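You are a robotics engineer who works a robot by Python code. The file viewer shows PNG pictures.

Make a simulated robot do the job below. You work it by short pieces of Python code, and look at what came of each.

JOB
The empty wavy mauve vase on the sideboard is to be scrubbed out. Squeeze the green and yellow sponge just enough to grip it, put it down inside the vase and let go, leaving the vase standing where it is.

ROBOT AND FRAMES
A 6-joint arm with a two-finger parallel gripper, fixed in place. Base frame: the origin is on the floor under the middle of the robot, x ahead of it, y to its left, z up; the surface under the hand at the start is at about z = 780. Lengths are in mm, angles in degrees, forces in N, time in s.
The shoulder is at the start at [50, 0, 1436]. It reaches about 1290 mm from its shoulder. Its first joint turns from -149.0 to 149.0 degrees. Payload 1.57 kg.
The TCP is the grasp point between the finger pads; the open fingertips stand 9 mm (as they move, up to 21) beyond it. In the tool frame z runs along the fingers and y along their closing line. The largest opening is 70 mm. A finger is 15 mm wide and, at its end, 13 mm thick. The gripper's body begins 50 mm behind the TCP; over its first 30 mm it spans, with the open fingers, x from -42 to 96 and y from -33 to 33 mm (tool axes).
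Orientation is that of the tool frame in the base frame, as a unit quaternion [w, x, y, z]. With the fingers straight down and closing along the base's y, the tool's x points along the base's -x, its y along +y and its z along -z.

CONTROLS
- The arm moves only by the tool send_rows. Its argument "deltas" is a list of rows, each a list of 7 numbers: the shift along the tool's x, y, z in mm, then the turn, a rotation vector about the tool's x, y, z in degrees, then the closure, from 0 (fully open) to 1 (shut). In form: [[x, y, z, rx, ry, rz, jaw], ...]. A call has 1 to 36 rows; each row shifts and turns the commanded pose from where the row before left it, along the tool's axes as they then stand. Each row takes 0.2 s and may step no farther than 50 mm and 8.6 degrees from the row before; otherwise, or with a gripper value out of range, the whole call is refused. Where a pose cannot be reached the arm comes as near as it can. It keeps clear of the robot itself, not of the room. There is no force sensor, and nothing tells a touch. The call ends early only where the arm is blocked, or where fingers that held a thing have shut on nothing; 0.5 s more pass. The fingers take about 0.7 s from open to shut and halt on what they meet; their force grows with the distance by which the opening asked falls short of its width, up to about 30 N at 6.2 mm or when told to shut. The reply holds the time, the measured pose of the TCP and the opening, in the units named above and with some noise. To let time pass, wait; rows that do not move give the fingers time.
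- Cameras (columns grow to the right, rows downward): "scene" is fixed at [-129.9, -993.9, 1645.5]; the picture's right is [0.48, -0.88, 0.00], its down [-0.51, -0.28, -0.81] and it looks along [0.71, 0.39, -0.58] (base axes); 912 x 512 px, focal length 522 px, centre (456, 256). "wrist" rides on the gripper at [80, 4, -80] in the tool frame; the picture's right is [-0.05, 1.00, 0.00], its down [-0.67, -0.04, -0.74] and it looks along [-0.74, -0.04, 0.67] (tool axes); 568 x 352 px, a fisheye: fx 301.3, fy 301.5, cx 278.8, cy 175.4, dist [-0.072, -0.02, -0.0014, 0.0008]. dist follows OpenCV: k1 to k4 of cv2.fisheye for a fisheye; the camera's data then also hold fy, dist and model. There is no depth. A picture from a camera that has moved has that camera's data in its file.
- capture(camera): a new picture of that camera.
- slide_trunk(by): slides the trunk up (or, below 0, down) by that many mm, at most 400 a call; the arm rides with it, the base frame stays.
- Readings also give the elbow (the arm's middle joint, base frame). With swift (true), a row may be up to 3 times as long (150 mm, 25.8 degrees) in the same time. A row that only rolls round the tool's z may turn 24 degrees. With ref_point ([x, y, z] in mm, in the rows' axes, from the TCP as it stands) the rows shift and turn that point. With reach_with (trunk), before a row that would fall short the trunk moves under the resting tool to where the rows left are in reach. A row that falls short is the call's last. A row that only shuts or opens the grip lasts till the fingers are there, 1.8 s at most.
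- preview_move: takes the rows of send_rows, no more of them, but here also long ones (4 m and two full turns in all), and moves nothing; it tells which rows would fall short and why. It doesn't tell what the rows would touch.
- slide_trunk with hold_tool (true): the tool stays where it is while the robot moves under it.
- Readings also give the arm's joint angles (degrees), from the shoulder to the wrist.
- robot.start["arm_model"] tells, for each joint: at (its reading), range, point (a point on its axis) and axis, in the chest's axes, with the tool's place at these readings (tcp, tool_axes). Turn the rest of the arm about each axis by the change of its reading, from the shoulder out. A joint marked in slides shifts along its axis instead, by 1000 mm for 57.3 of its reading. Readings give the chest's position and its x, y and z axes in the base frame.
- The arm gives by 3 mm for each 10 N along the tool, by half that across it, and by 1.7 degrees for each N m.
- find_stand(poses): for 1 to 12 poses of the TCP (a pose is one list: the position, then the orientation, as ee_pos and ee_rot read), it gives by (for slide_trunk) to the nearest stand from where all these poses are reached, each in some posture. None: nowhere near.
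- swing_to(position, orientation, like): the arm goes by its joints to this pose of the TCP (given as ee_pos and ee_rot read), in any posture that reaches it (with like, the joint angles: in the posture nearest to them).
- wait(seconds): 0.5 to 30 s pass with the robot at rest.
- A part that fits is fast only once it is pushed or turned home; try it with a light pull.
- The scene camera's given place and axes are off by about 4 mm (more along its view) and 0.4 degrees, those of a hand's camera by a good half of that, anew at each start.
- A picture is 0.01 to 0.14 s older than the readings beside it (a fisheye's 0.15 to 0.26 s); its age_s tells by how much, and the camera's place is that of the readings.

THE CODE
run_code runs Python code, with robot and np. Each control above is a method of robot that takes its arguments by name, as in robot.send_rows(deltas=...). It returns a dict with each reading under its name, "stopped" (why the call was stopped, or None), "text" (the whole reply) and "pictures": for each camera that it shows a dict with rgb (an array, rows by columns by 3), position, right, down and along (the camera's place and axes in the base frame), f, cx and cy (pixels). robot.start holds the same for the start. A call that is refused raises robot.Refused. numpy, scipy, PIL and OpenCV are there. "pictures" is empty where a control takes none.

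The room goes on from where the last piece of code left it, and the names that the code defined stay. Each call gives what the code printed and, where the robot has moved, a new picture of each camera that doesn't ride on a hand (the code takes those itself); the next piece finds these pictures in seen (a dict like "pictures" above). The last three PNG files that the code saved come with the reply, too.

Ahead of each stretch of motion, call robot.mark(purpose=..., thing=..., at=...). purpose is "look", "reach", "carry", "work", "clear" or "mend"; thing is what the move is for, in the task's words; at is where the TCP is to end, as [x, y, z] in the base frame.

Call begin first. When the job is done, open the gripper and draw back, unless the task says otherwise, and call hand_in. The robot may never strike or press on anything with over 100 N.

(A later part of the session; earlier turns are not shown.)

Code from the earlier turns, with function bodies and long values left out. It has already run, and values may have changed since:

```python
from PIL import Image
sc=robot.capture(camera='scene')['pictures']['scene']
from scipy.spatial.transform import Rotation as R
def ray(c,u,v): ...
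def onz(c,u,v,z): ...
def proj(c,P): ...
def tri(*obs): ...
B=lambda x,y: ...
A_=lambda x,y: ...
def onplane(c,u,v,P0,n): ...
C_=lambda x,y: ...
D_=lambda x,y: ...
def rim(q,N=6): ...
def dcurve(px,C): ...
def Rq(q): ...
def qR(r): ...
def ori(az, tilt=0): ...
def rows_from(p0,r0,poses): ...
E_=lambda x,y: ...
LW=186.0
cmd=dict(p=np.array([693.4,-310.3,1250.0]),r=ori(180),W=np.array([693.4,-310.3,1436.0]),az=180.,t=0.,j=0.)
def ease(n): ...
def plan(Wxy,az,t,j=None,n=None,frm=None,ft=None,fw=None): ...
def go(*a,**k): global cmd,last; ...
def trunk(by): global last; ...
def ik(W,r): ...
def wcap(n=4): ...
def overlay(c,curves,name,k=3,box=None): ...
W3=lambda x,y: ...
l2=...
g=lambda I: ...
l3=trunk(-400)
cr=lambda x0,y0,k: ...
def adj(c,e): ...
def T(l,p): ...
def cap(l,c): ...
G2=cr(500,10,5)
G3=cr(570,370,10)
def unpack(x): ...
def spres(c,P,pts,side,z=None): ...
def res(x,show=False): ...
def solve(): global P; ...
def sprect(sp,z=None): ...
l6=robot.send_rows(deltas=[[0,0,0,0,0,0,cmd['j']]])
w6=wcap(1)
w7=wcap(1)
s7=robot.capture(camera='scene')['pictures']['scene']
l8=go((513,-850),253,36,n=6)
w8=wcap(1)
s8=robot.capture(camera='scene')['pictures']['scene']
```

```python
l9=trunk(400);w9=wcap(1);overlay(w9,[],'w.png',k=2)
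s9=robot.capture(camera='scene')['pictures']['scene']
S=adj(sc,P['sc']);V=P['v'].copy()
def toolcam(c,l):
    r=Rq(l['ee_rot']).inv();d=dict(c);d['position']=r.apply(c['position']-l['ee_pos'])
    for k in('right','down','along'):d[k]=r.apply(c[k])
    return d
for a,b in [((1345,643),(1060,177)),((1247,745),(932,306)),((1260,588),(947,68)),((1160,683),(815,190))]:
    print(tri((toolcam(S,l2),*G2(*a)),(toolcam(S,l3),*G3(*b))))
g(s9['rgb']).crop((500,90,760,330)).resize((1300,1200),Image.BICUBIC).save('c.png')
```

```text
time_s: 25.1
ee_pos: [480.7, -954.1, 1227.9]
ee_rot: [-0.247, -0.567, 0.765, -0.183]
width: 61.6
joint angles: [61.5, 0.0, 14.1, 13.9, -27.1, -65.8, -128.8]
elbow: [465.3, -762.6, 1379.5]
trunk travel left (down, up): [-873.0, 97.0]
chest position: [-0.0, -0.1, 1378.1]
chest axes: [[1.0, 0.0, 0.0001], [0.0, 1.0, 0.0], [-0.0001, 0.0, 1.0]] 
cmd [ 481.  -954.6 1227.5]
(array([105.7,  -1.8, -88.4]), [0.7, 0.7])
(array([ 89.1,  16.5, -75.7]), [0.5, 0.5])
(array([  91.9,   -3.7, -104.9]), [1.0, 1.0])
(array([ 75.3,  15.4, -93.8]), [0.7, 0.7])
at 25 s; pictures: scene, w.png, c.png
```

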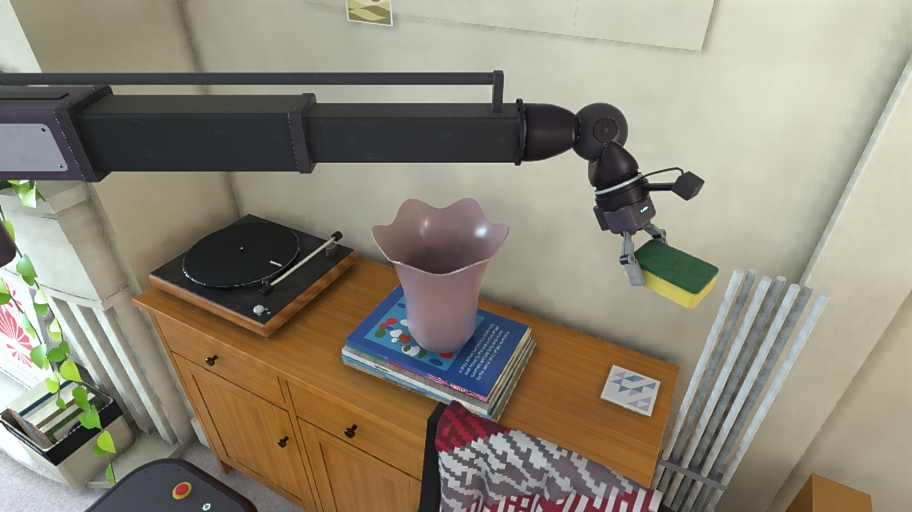

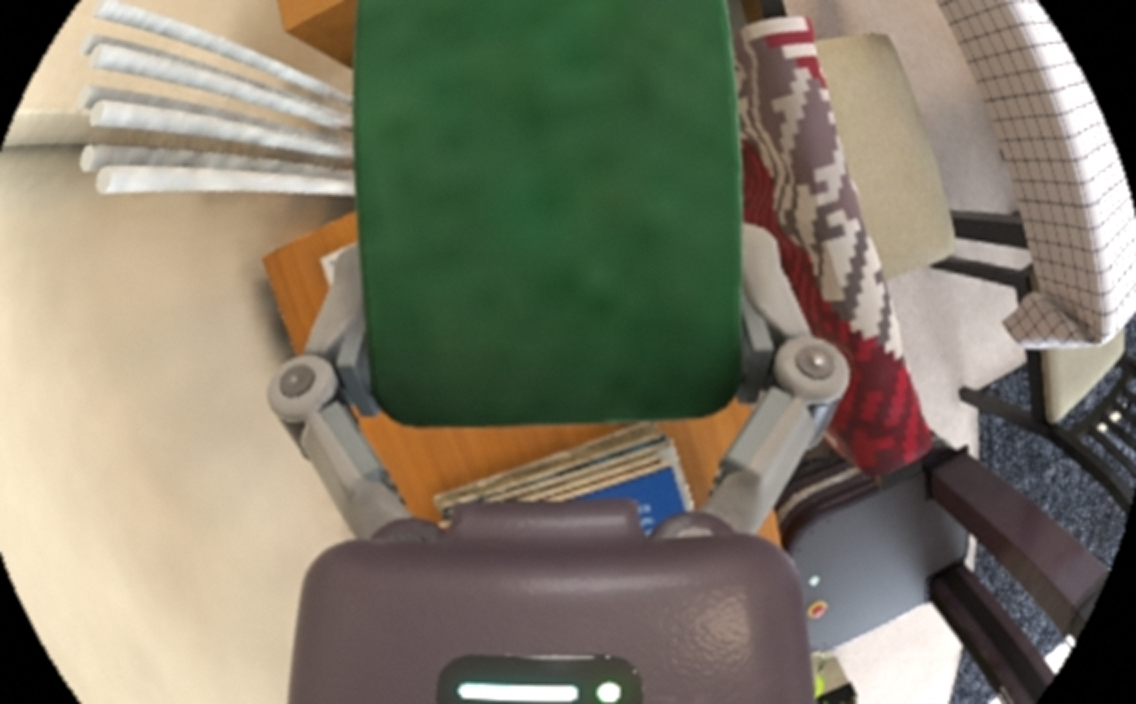

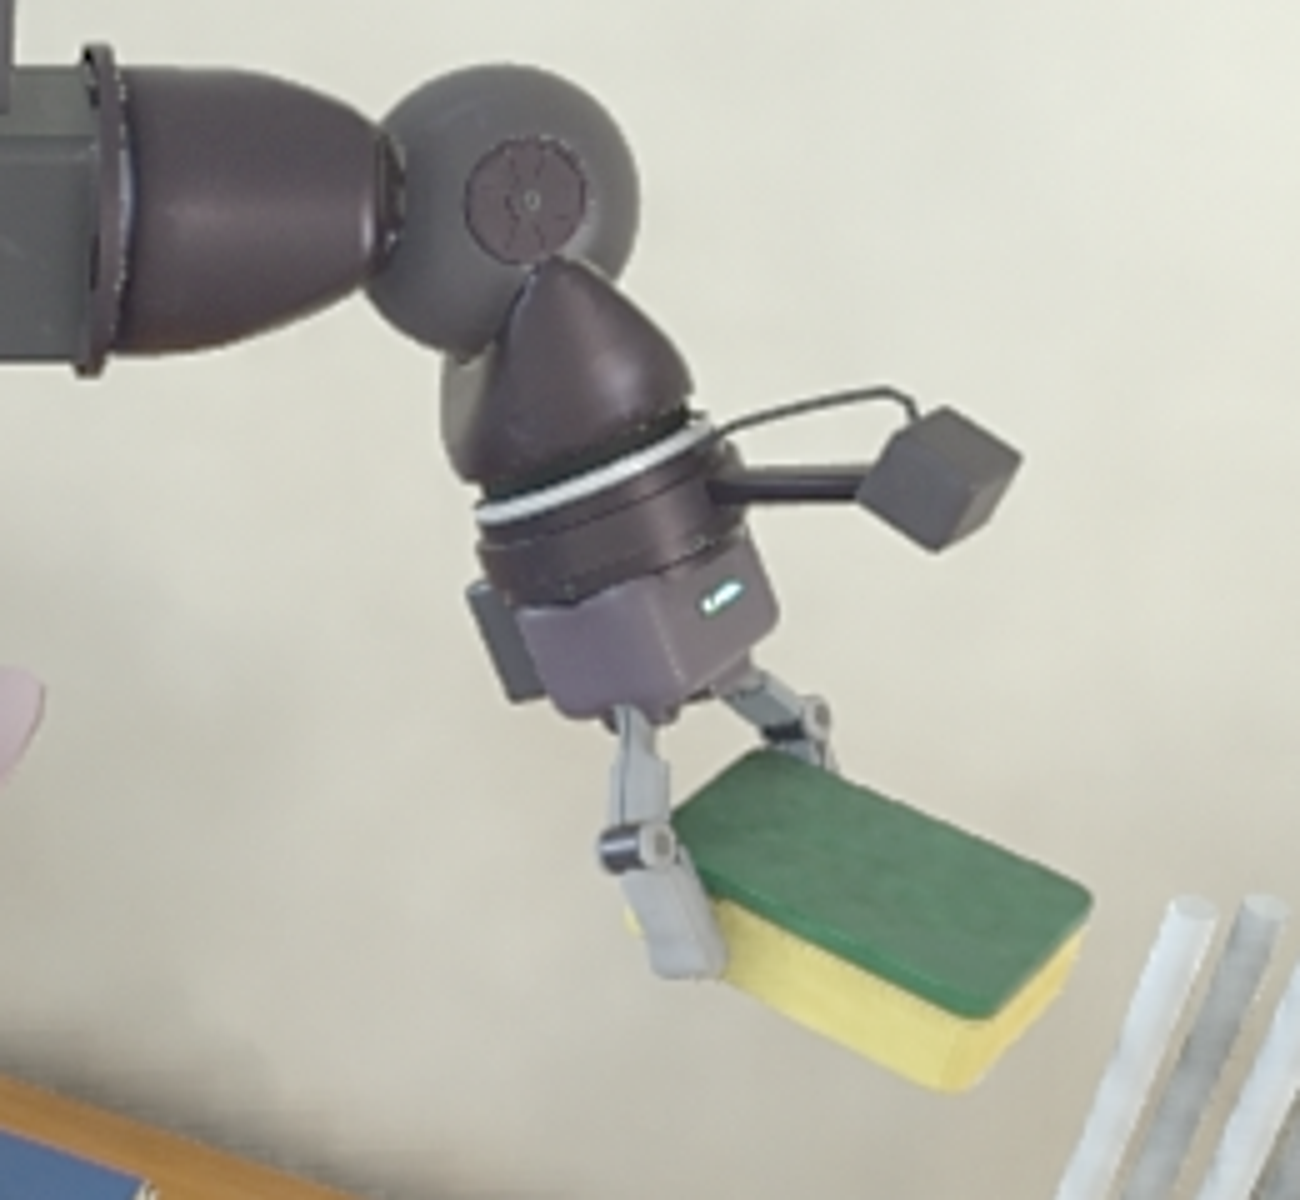

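```python
from scipy.spatial import cKDTree
zs=[835,850,870,900,940,977,1007,1036,1092.6,1116.2];rs=[55,63,72,73.6,74.3,76.6,83,90,110.7,126.4]
pts=[]
for a in np.radians(np.arange(0,360,1.5)):
    zt=V[2]+V[5]*np.cos(6*(a-V[6]))+2
    for z in np.r_[np.arange(840,zt,2.5),zt]:
        for w in (0,4):
            r=np.interp(z,zs,rs)-w;pts.append([V[0]+r*np.cos(a),V[1]+r*np.sin(a),z])
tree=cKDTree(pts)
box=lambda X,Y,Z,n=5:np.array([[x,y,z] for x in np.linspace(*X,n) for y in np.linspace(*Y,n) for z in np.linspace(*Z,n)])
Mc=np.array([[-.05,1,0],[-.67,-.04,-.74],[-.74,-.04,.67]])
t=np.radians(36);Ms=np.array([[np.cos(t),0,np.sin(t)],[0,1,0],[np.sin(t),0,-np.cos(t)]])
parts=dict(cam=np.array([80,4,-80])+box((-12,12),(-12,12),(-25,0))@Mc,fing=np.r_[box((-8,8),(-48,48),(-25,12)),box((-9,9),(-53,53),(-35,-20))],body=box((-42,33),(-33,33),(-150,-50)),sponge=box((-19,77),(-33,33),(-20,10))@Ms)
ang=np.linspace(0,2*np.pi,60)
arm=dict(collar=np.array([[x,r*np.cos(a),r*np.sin(a)] for x,r in((-107,42),(-98,42),(-90,37),(-70,36),(0,38)) for a in ang]),tube=np.array([[x,y,-29.5] for x in np.arange(-220,-100,3) for y in np.arange(-29,30,3)]))
def clear(W,az,t):
    r=ori(az,t);p=W+r.apply([0,0,LW]);Rz=R.from_rotvec([0,0,np.arctan2(W[1],W[0]-50)])
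    o={k:tree.query(p+r.apply(v))[0].min() for k,v in parts.items()};o.update({k:tree.query(W+Rz.apply(v))[0].min() for k,v in arm.items()})
    return {k:round(float(v),1) for k,v in o.items()},round(float((p+r.apply(parts['sponge']))[:,2].min()))
for az in (225,240,253):
  for off,t in ((28,0),(33,0),(26,-3)):
    for wz in (1160,):
        W=np.array([V[0]-off*np.cos(np.radians(az)),V[1]-off*np.sin(np.radians(az)),wz]);print(az,off,t,wz,clear(W,az,t))
```

```text
225 28 0 1160 ({'cam': 14.7, 'fing': 11.4, 'body': 5.6, 'sponge': 7.9, 'collar': 8.4, 'tube': 12.3}, 913)
225 33 0 1160 ({'cam': 19.2, 'fing': 8.5, 'body': 1.7, 'sponge': 3.7, 'collar': 7.4, 'tube': 12.3}, 913)
225 26 -3 1160 ({'cam': 15.8, 'fing': 6.4, 'body': 2.0, 'sponge': 1.4, 'collar': 8.9, 'tube': 12.3}, 910)
240 28 0 1160 ({'cam': 14.7, 'fing': 11.4, 'body': 5.6, 'sponge': 7.9, 'collar': 2.8, 'tube': 12.3}, 913)
240 33 0 1160 ({'cam': 19.2, 'fing': 8.5, 'body': 1.7, 'sponge': 3.7, 'collar': 1.7, 'tube': 12.3}, 913)
240 26 -3 1160 ({'cam': 15.8, 'fing': 6.4, 'body': 2.0, 'sponge': 1.4, 'collar': 3.9, 'tube': 12.3}, 910)
253 28 0 1160 ({'cam': 14.7, 'fing': 11.4, 'body': 5.6, 'sponge': 7.9, 'collar': 0.7, 'tube': 12.3}, 913)
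253 33 0 1160 ({'cam': 19.2, 'fing': 8.4, 'body': 1.7, 'sponge': 3.7, 'collar': 0.5, 'tube': 12.3}, 913)
253 26 -3 1160 ({'cam': 15.8, 'fing': 6.4, 'body': 2.0, 'sponge': 1.2, 'collar': 0.4, 'tube': 12.3}, 910)
at 25 s; pictures: none, as the robot has not moved
```

```python
az=210;off=23
Wv=np.array([V[0]-off*np.cos(np.radians(az)),V[1]-off*np.sin(np.radians(az))])
for wz in (1158,1162,1170):print(wz,clear(np.r_[Wv,wz],az,0))
kw=dict(n=20,ft=lambda u:u**1.5)
rows,c=plan(Wv,az,0,**kw);t=robot.preview_move(deltas=rows)['text'];print(t,c['p'])
if 'every row' in t:
    robot.mark(purpose='carry',thing='green and yellow sponge',at=[float(Wv[0]),float(Wv[1]),975])
    l10=go(Wv,az,0,**kw);w10=wcap(1);overlay(adj(w10,P['wm']),[rim(V)[::8]],'w.png',k=3)
    s10=robot.capture(camera='scene')['pictures']['scene'];g(s10['rgb']).crop((340,40,540,300)).resize((1000,1300),Image.BICUBIC).save('c.png')
```

```text
1158 ({'cam': 9.4, 'fing': 13.6, 'body': 9.5, 'sponge': 12.0, 'collar': 13.0, 'tube': 10.3}, 911)
1162 ({'cam': 10.7, 'fing': 14.4, 'body': 10.4, 'sponge': 12.2, 'collar': 15.3, 'tube': 14.3}, 915)
1170 ({'cam': 13.5, 'fing': 15.2, 'body': 12.3, 'sponge': 12.8, 'collar': 19.8, 'tube': 22.3}, 923)
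would fall short: row 14 (row 14: the arm can't take that pose from this posture; short by 12.0 mm and 2.0 degrees; another posture of the arm reaches the last pose; with reach_with the robot looks for a place from which the rows are in reach) [ 590.8 -568.5 1192. ]
at 25 s; pictures: scene
```

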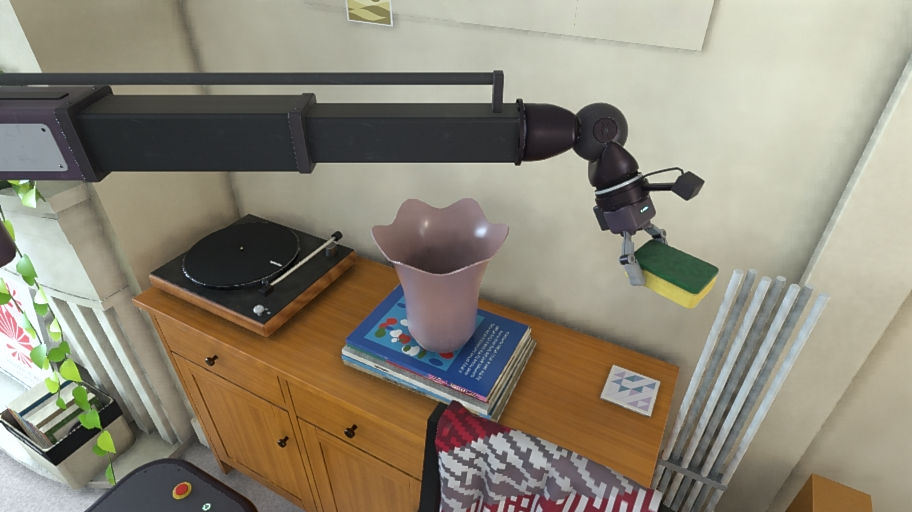

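```python
ok=None
for n in (18,20,22,24,26,28,30):
    for pw in (1,1.5):
        kw=dict(n=n,ft=lambda u,pw=pw:u**pw);rows,c=plan(Wv,az,0,**kw);t=robot.preview_move(deltas=rows)['text'];print(n,pw,t[:120])
        if 'every row' in t: ok=kw;break
    if ok:break
if ok:
    robot.mark(purpose='carry',thing='green and yellow sponge',at=[float(Wv[0]),float(Wv[1]),975])
    l10=go(Wv,az,0,**ok);w10=wcap(1);overlay(adj(w10,P['wm']),[rim(V)[::8]],'w.png',k=3)
    s10=robot.capture(camera='scene')['pictures']['scene'];g(s10['rgb']).crop((340,40,540,300)).resize((1000,1300),Image.BICUBIC).save('c.png')
```

```text
18 1 would fall short: row 14 (row 14: the arm can't take that pose from this posture; short by 9.0 mm and 1.0 degrees; anoth
18 1.5 would fall short: row 14 (row 14: the arm can't take that pose from this posture; short by 9.0 mm and 1.0 degrees; anoth
20 1 would fall short: row 16, 20 (row 16: the arm can't take that pose from this posture; short by 23.0 mm and 3.0 degrees; 
20 1.5 would fall short: row 14 (row 14: the arm can't take that pose from this posture; short by 12.0 mm and 2.0 degrees; anot
22 1 would fall short: row 16, 20 (row 16: the arm can't take that pose from this posture; short by 21.0 mm and 3.0 degrees; 
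22 1.5 would fall short: row 16, 20 (row 16: the arm can't take that pose from this posture; short by 23.0 mm and 3.0 degrees; 
24 1 would fall short: row 16 (row 16: the arm can't take that pose from this posture; short by 10.0 mm and 1.0 degrees; anot
24 1.5 would fall short: row 16 (row 16: the arm can't take that pose from this posture; short by 10.0 mm and 1.0 degrees; anot
26 1 would fall short: row 16 (row 16: the arm can't take that pose from this posture; short by 9.0 mm and 1.0 degrees; anoth
26 1.5 would fall short: row 16 (row 16: the arm can't take that pose from this posture; short by 10.0 mm and 1.0 degrees; anot
28 1 would fall short: row 25 (row 25: the arm can't take that pose from this posture; short by 8.0 mm and 1.0 degrees; anoth
28 1.5 would fall short: row 16, 28 (row 16: the arm can't take that pose from this posture; short by 9.0 mm and 1.0 degrees; a
30 1 would fall short: row 16 (row 16: the arm can't take that pose from this posture; short by 8.0 mm and 1.0 degrees; anoth
30 1.5 would fall short: row 25 (row 25: the arm can't take that pose from this posture; short by 8.0 mm and 1.0 degrees; anoth
at 25 s; pictures: scene
```

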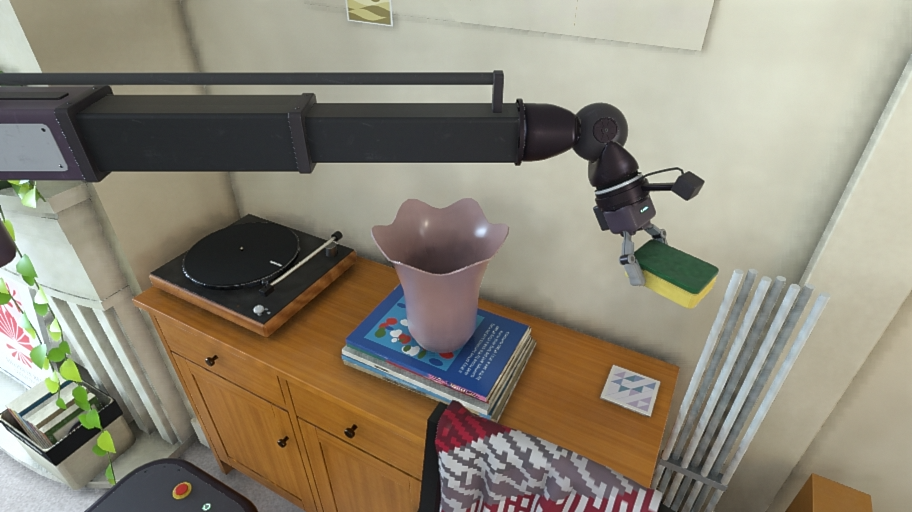

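```python
rm=R.from_quat([Rq(l['ee_rot']).as_quat() for l in (l8,l9)]).mean()
print((cmd['r'].inv()*rm).as_rotvec(degrees=True))
def plan2(dz,n,rm=rm):
    c=dict(cmd);c['r']=rm;c['p']=cmd['W']+rm.apply([0,0,LW])-[0,0,dz]
    return plan(Wv,az,0,frm=c,n=n,ft=lambda u:u**1.3)
for dz in (0,-.4,.4,-.8,.8,-1.3,1.3):
    print(dz,robot.preview_move(deltas=plan2(dz,18)[0])['text'][:130])
for n in (12,13):print(n,robot.preview_move(deltas=plan2(0,n)[0])['text'][:130],np.linalg.norm(np.array(plan2(0,n)[0])[:,:3],axis=1).max())
```

```text
[ 0.  -0.4 -0.1]
0 every row is in reach
-0.4 every row is in reach
0.4 would fall short: row 16 (row 16: the arm can't take that pose from this posture; short by 9.0 mm and 1.0 degrees; another posture
-0.8 every row is in reach
0.8 would fall short: row 16 (row 16: the arm can't take that pose from this posture; short by 18.0 mm and 3.0 degrees; another postur
-1.3 every row is in reach
1.3 would fall short: row 14 (row 14: the arm can't take that pose from this posture; short by 9.0 mm and 1.0 degrees; another posture
12 every row is in reach 42.48717530697826
13 every row is in reach 38.6501863690117
at 25 s; pictures: scene
```

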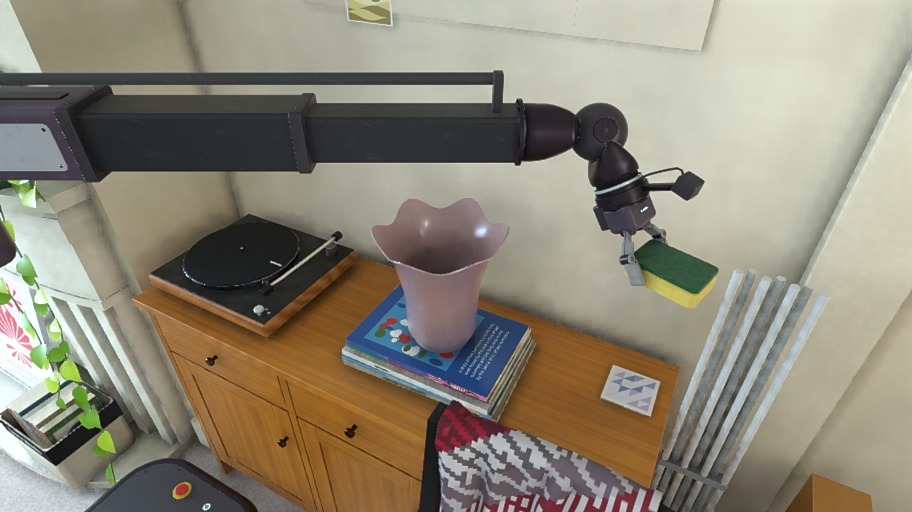

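```python
cmd['r']=rm;cmd['p']=np.r_[l9['ee_pos'][:2],(cmd['W']+rm.apply([0,0,LW]))[2]+.7]
kw=dict(n=15,ft=lambda u:u**1.3)
t=robot.preview_move(deltas=plan(Wv,az,0,**kw)[0])['text'];print(t)
if 'every row' in t:
    robot.mark(purpose='carry',thing='green and yellow sponge',at=[float(Wv[0]),float(Wv[1]),975])
    l10=go(Wv,az,0,**kw);w10=wcap(1);overlay(adj(w10,P['wm']),[rim(V)[::8]],'w.png',k=3)
    s10=robot.capture(camera='scene')['pictures']['scene'];g(s10['rgb']).crop((340,40,540,300)).resize((1000,1300),Image.BICUBIC).save('c.png')
```

```text
every row is in reach
15 rows; time_s: 27.9
ee_pos: [529.1, -705.3, 1197.3]
ee_rot: [-0.126, -0.384, 0.913, -0.054]
width: 61.6
joint angles: [52.4, 0.0, 10.5, 10.4, -15.7, -87.7, -97.7]
elbow: [504.6, -589.4, 1375.6]
out of reach, approached as far as the arm can: row 10 (row 10: the arm can't take that pose from this posture; short by 21.0 mm and 3.0 degrees)
joints allow a turn about the tool's z of: [270.0, -70.0]
trunk travel left (down, up): [-873.0, 97.0]
chest position: [0.1, -1.4, 1376.9]
chest axes: [[1.0, 0.0, 0.0001], [0.0, 1.0, 0.0], [-0.0001, 0.0, 1.0]] 
cmd [ 590.8 -568.5 1192. ] rot err [  2.3  15.6 -15.5]
at 28 s; pictures: scene, w.png, c.png
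```

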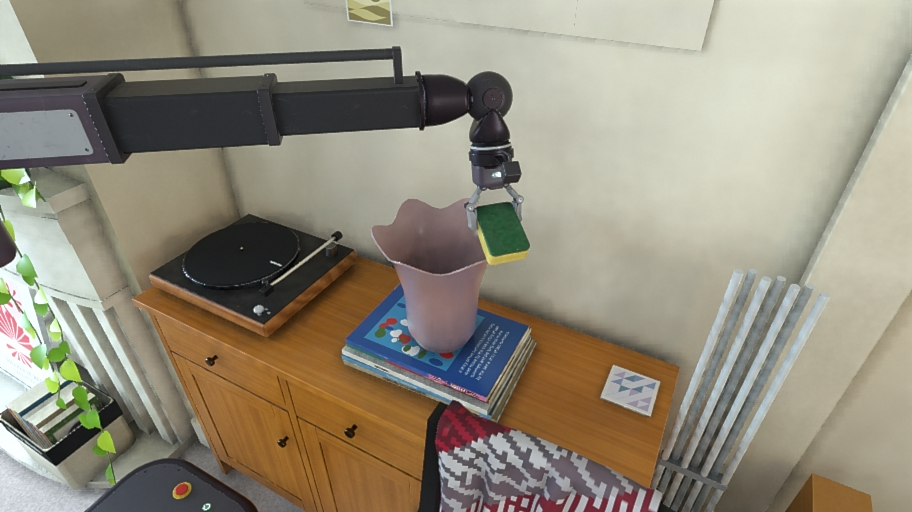

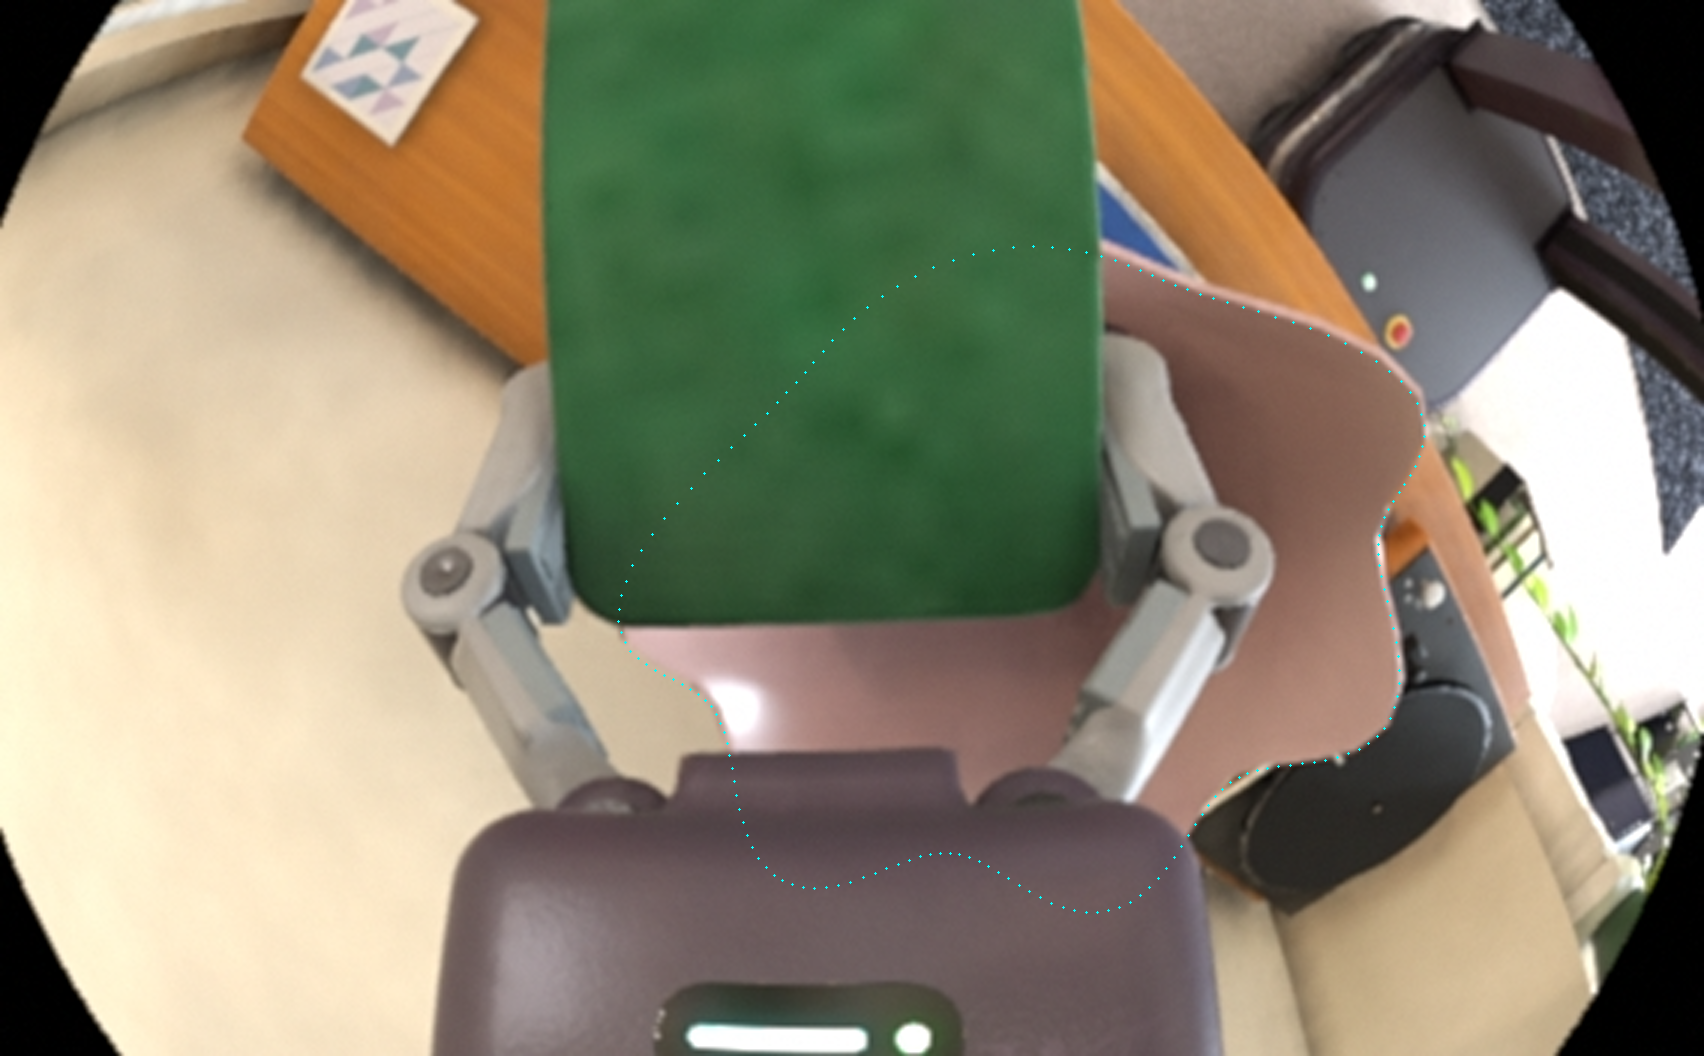

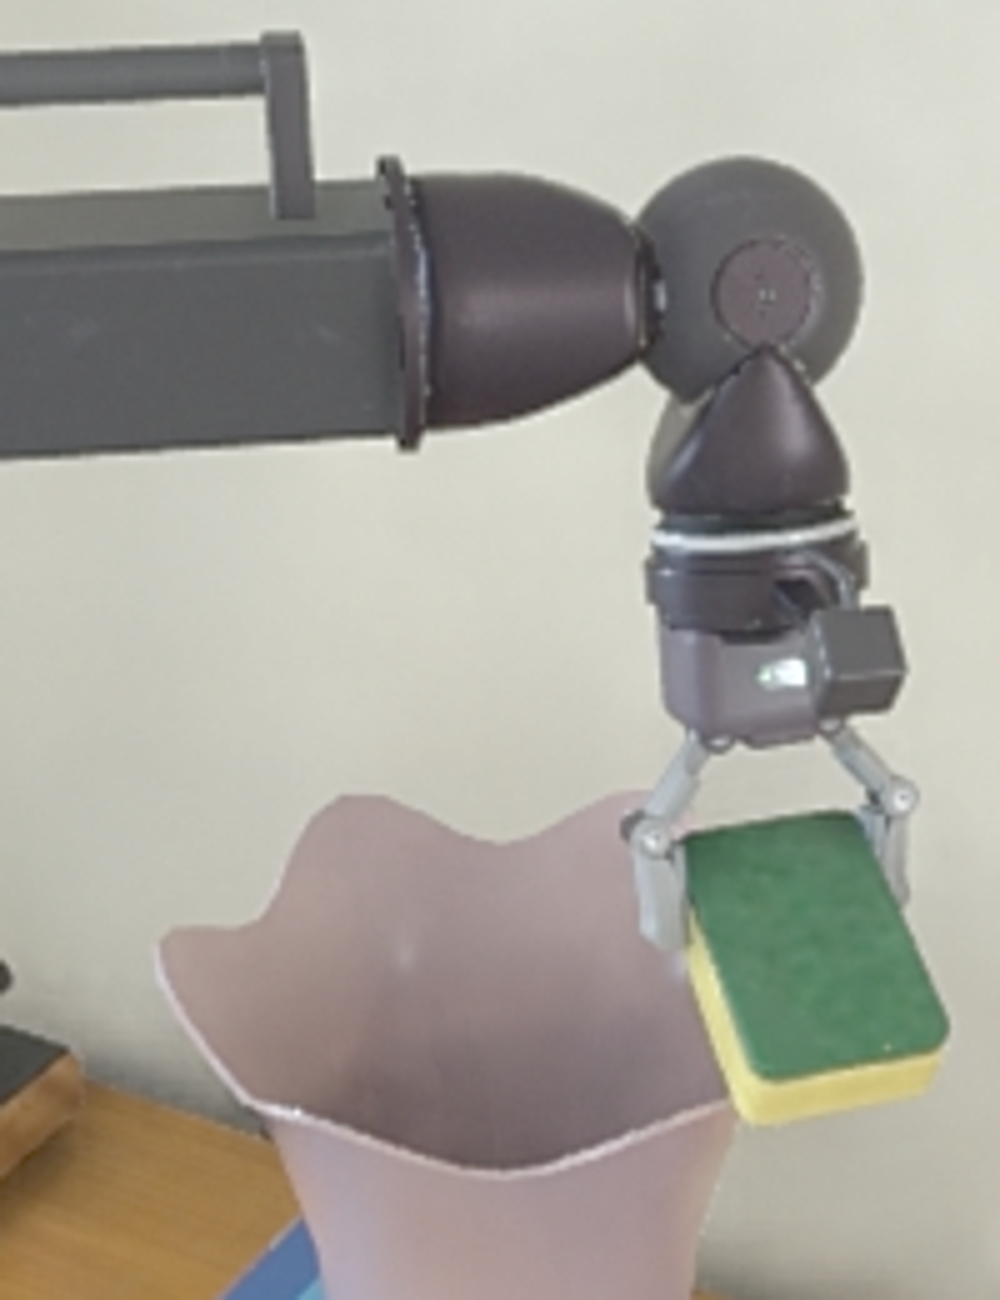

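```python
print(ik(cmd['W'],cmd['r']))
l11=robot.swing_to(position=[float(Wv[0]),float(Wv[1]),1191.3],orientation=qR(ori(210)),like=[46.4,0,8.8,8.7,0,-90,-76.4]);print(l11['text'])
w11=wcap(1);overlay(adj(w11,P['wm']),[rim(V)[::8]],'w.png',k=3)
s11=robot.capture(camera='scene')['pictures']['scene'];g(s11['rgb']).crop((340,40,540,300)).resize((1000,1300),Image.BICUBIC).save('c.png')
```

```text
[ 46.4 784.6  -0.  -90.  -76.4]
time_s: 29.2
ee_pos: [590.8, -567.5, 1191.6]
ee_rot: [0.0, -0.261, 0.965, 0.001]
width: 61.6
joint angles: [46.4, 0.0, 8.8, 8.7, 0.0, -90.1, -76.6]
elbow: [522.5, -497.4, 1379.1]
trunk travel left (down, up): [-873.0, 97.0]
chest position: [0.1, -1.5, 1376.6]
chest axes: [[1.0, 0.0, 0.0001], [0.0, 1.0, 0.0002], [-0.0001, -0.0002, 1.0]]
at 29 s; pictures: scene, w.png, c.png
```

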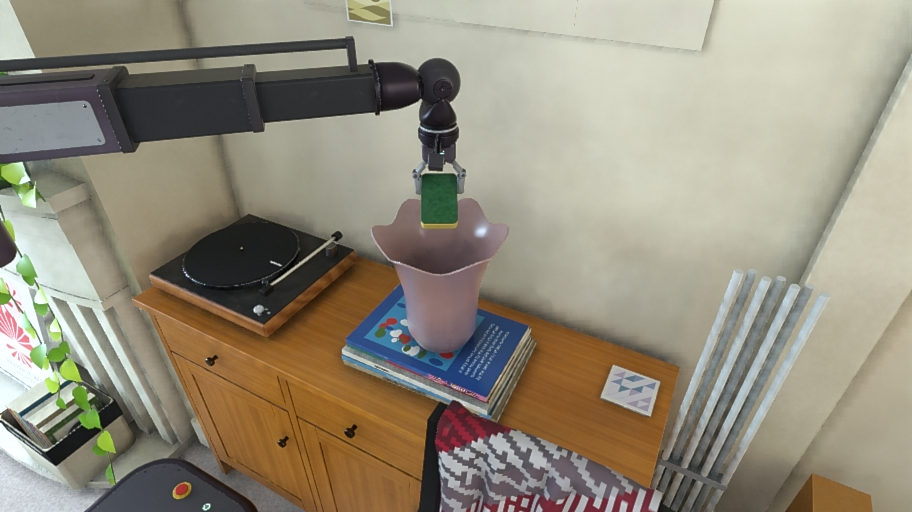

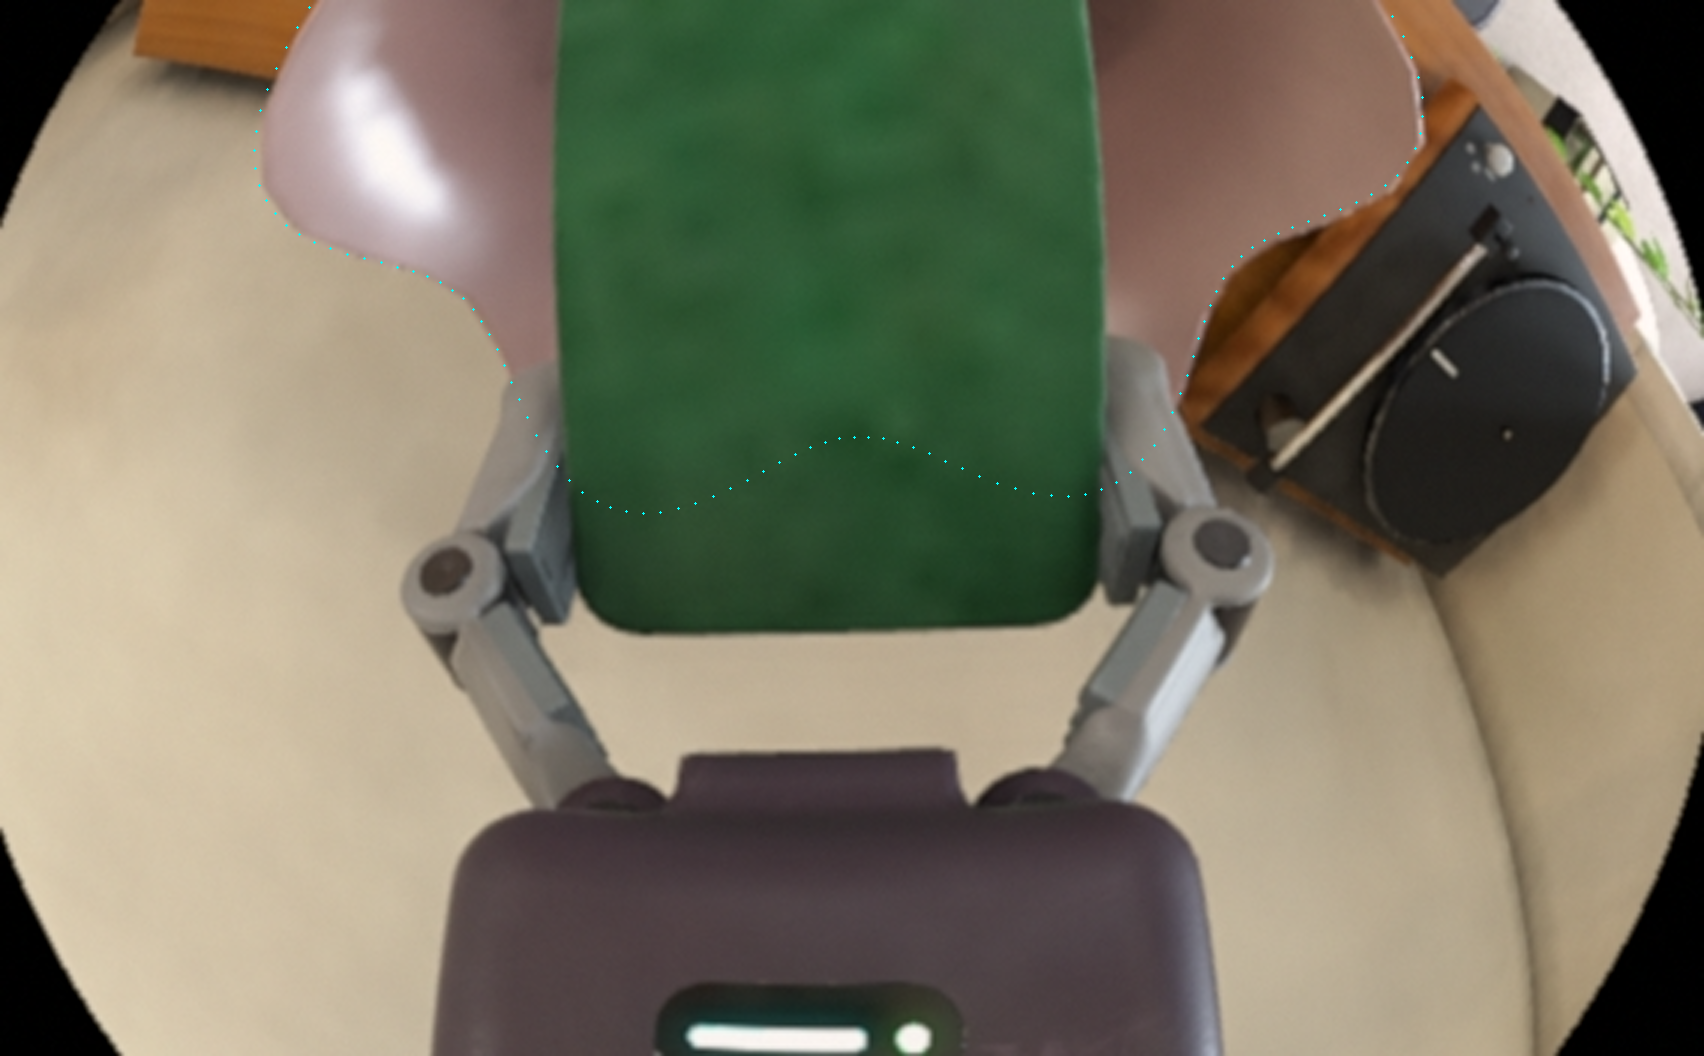

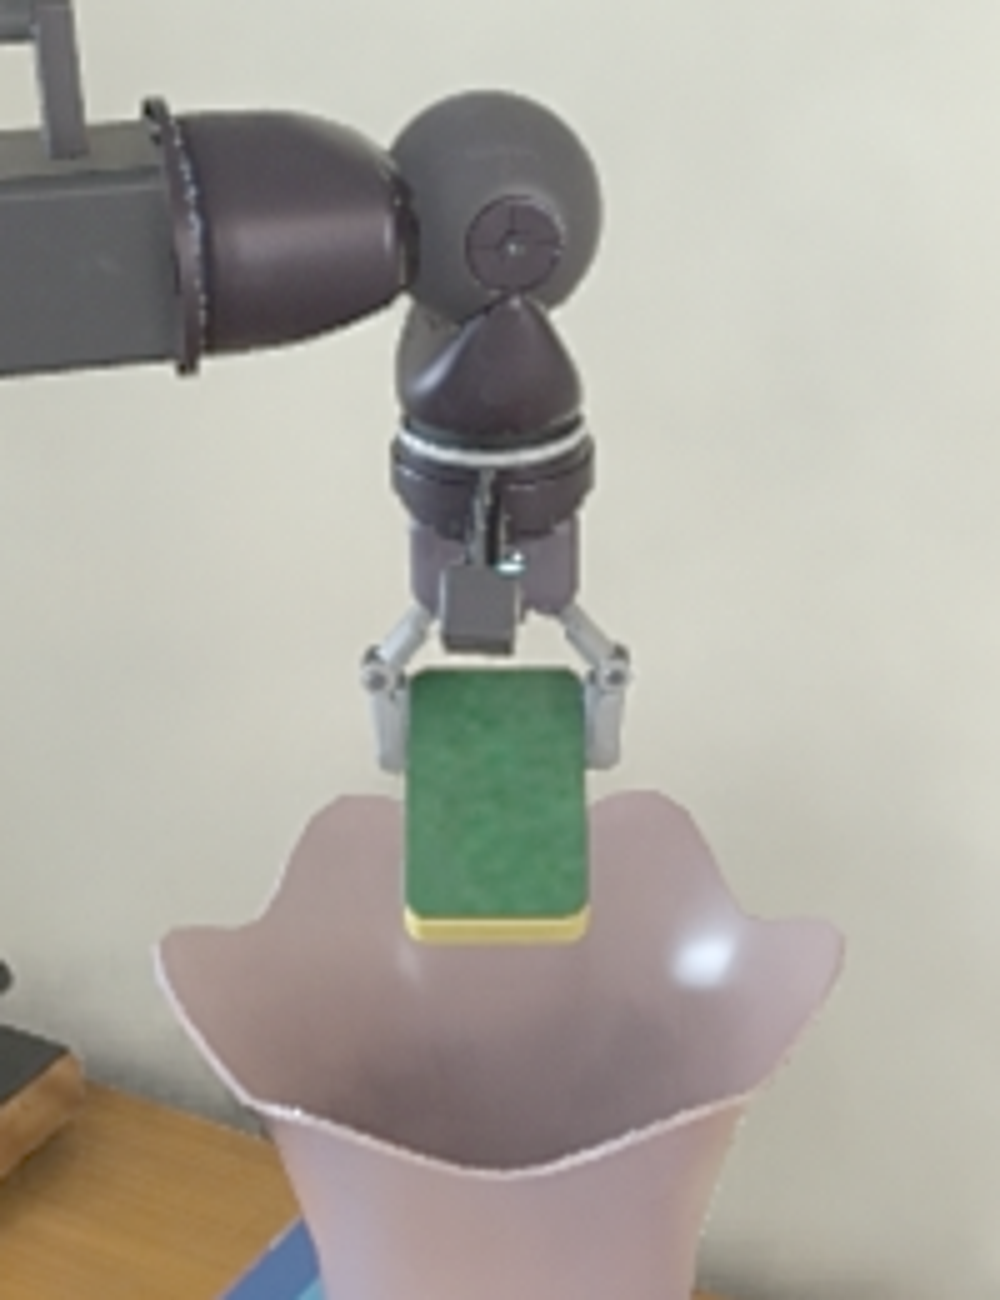

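```python
cmd['p']=np.array(l11['ee_pos']);cmd['W']=cmd['p']+[0,0,LW]
l12=trunk(-198);w12=wcap(1);overlay(adj(w12,P['wm']),[rim(V)[::8]],'w.png',k=2)
s12=robot.capture(camera='scene')['pictures']['scene']
c=adj(s12,P['sc']);c['rgb']=np.array(g(s12['rgb']));overlay(c,[rim(V)[::12]],'c.png',k=6,box=(330,130,540,360))
print(clear(T(l12,[0,0,-LW]),210,0))
```

```text
time_s: 31.9
ee_pos: [590.3, -567.2, 993.4]
ee_rot: [0.0, -0.262, 0.965, 0.001]
width: 61.6
joint angles: [46.5, 0.0, 8.8, 8.6, 0.1, -90.2, -76.8]
elbow: [520.2, -496.2, 1176.1]
trunk travel left (down, up): [-675.0, 295.0]
chest position: [0.3, -0.6, 1181.0]
chest axes: [[1.0, 0.0, 0.0001], [0.0, 1.0, 0.0], [-0.0001, 0.0, 1.0]] 
cmd [ 590.8 -567.5  993.6]
({'cam': 16.7, 'fing': 15.2, 'body': 14.4, 'sponge': 14.1, 'collar': 25.5, 'tube': 31.7}, 932)
at 32 s; pictures: scene, w.png, c.png
```

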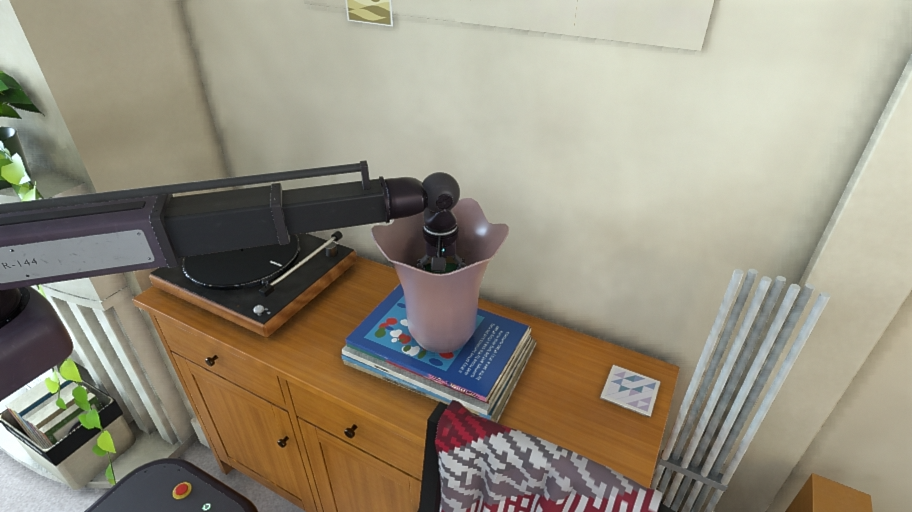

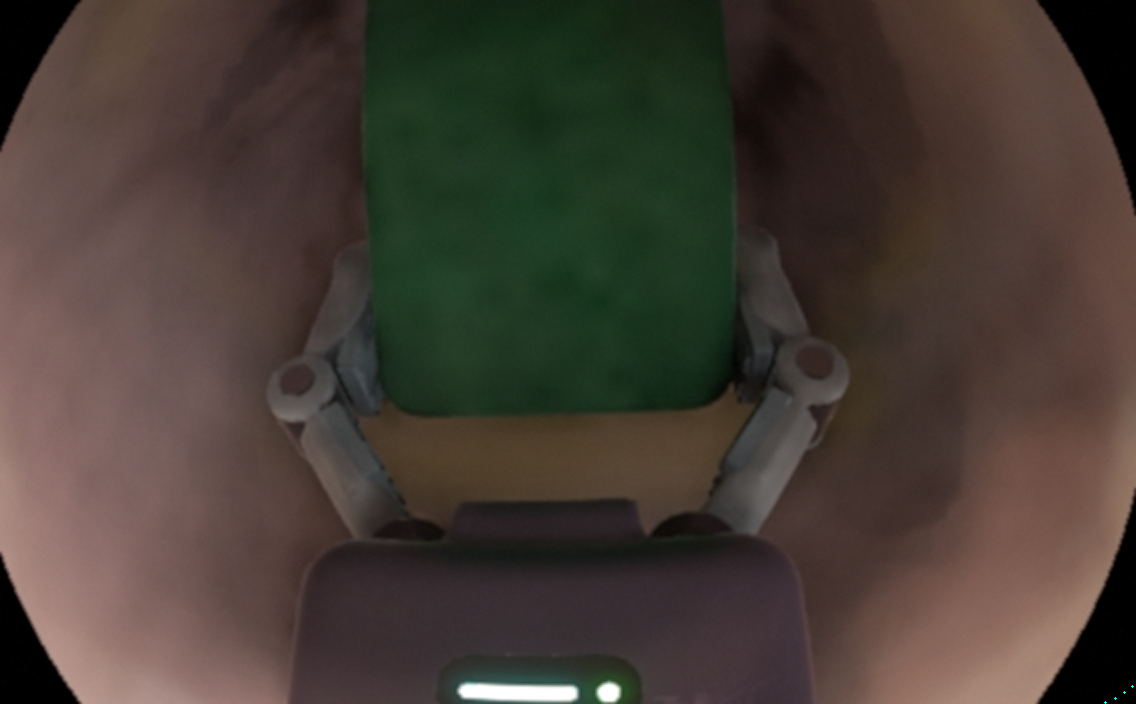

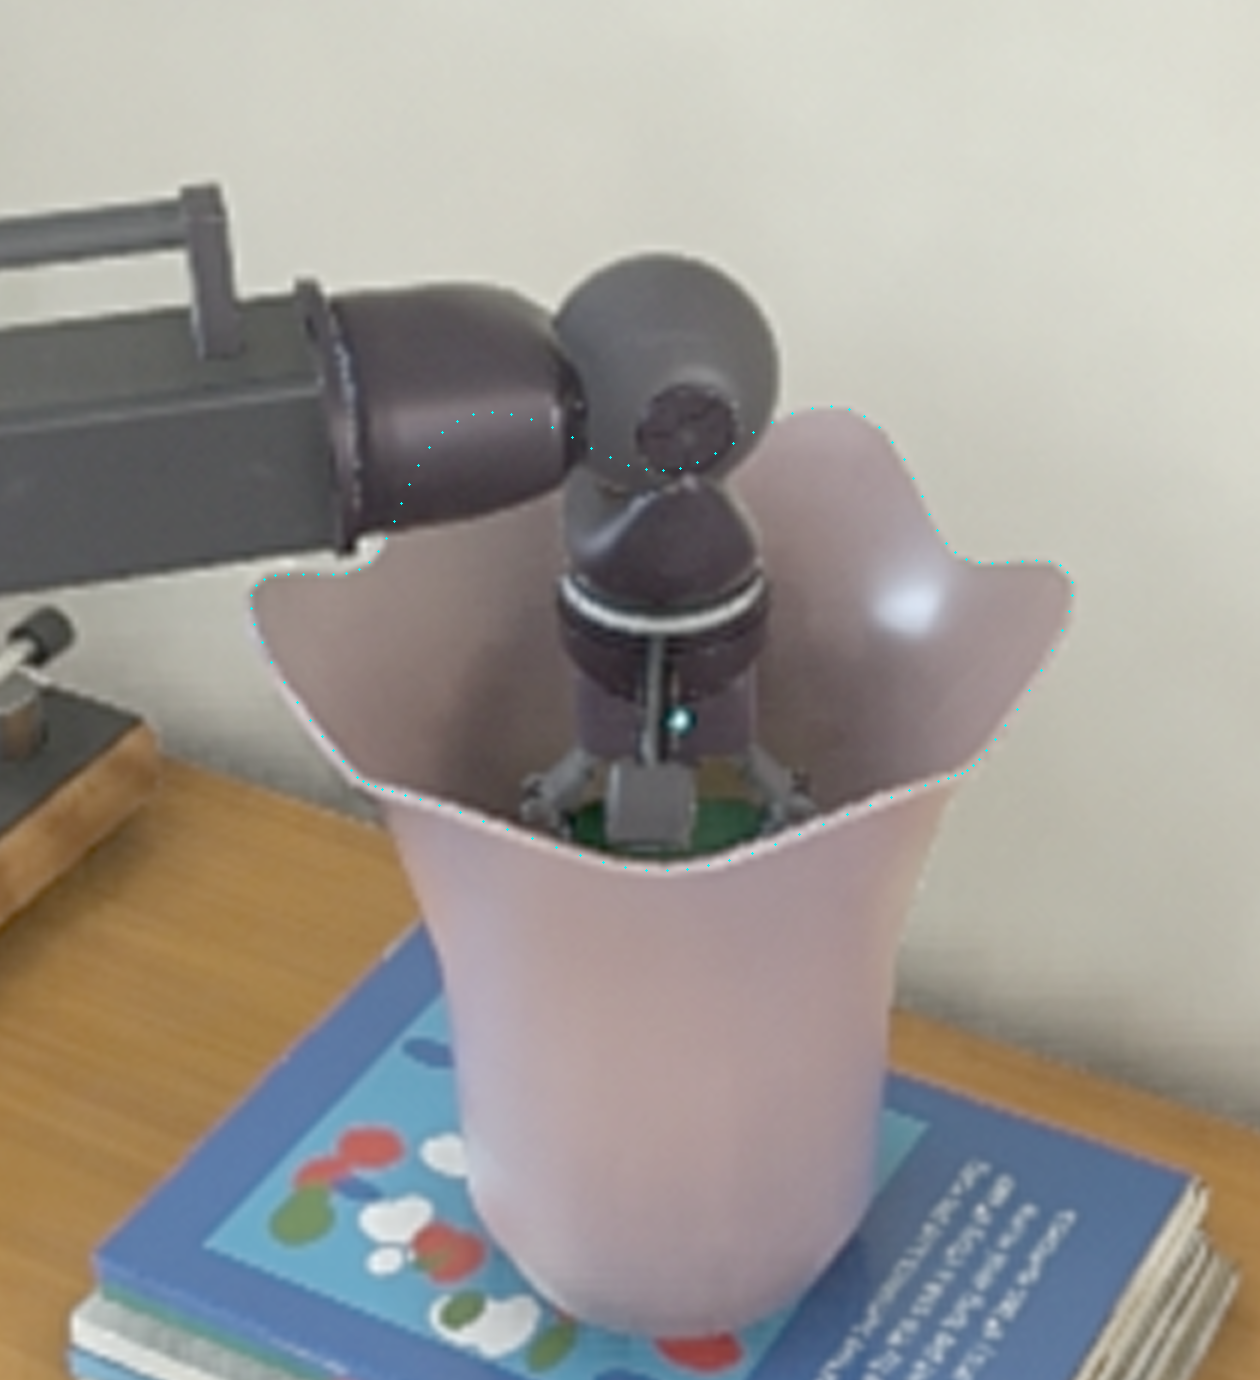

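```python
l13=trunk(-20);w13=wcap(1);overlay(w13,[],'w.png',k=2)
s13=robot.capture(camera='scene')['pictures']['scene']
c=adj(s13,P['sc']);c['rgb']=np.array(g(s13['rgb']));overlay(c,[rim(V)[::12]],'c.png',k=5,box=(330,130,540,360))
print(clear(T(l13,[0,0,-LW]),210,0))
```

```text
time_s: 32.6
ee_pos: [590.3, -567.6, 972.5]
ee_rot: [0.0, -0.262, 0.965, 0.001]
width: 61.6
joint angles: [46.4, 0.0, 8.8, 8.6, 0.1, -90.2, -76.7]
elbow: [522.1, -495.4, 1159.0]
trunk travel left (down, up): [-655.0, 315.0]
chest position: [0.1, 1.0, 1159.0]
chest axes: [[1.0, 0.0, 0.0], [0.0, 1.0, 0.0001], [0.0, -0.0001, 1.0]] 
cmd [ 590.8 -567.5  973.6]
({'cam': 9.4, 'fing': 13.2, 'body': 9.4, 'sponge': 11.7, 'collar': 12.9, 'tube': 10.8}, 911)
at 33 s; pictures: scene, w.png, c.png
```

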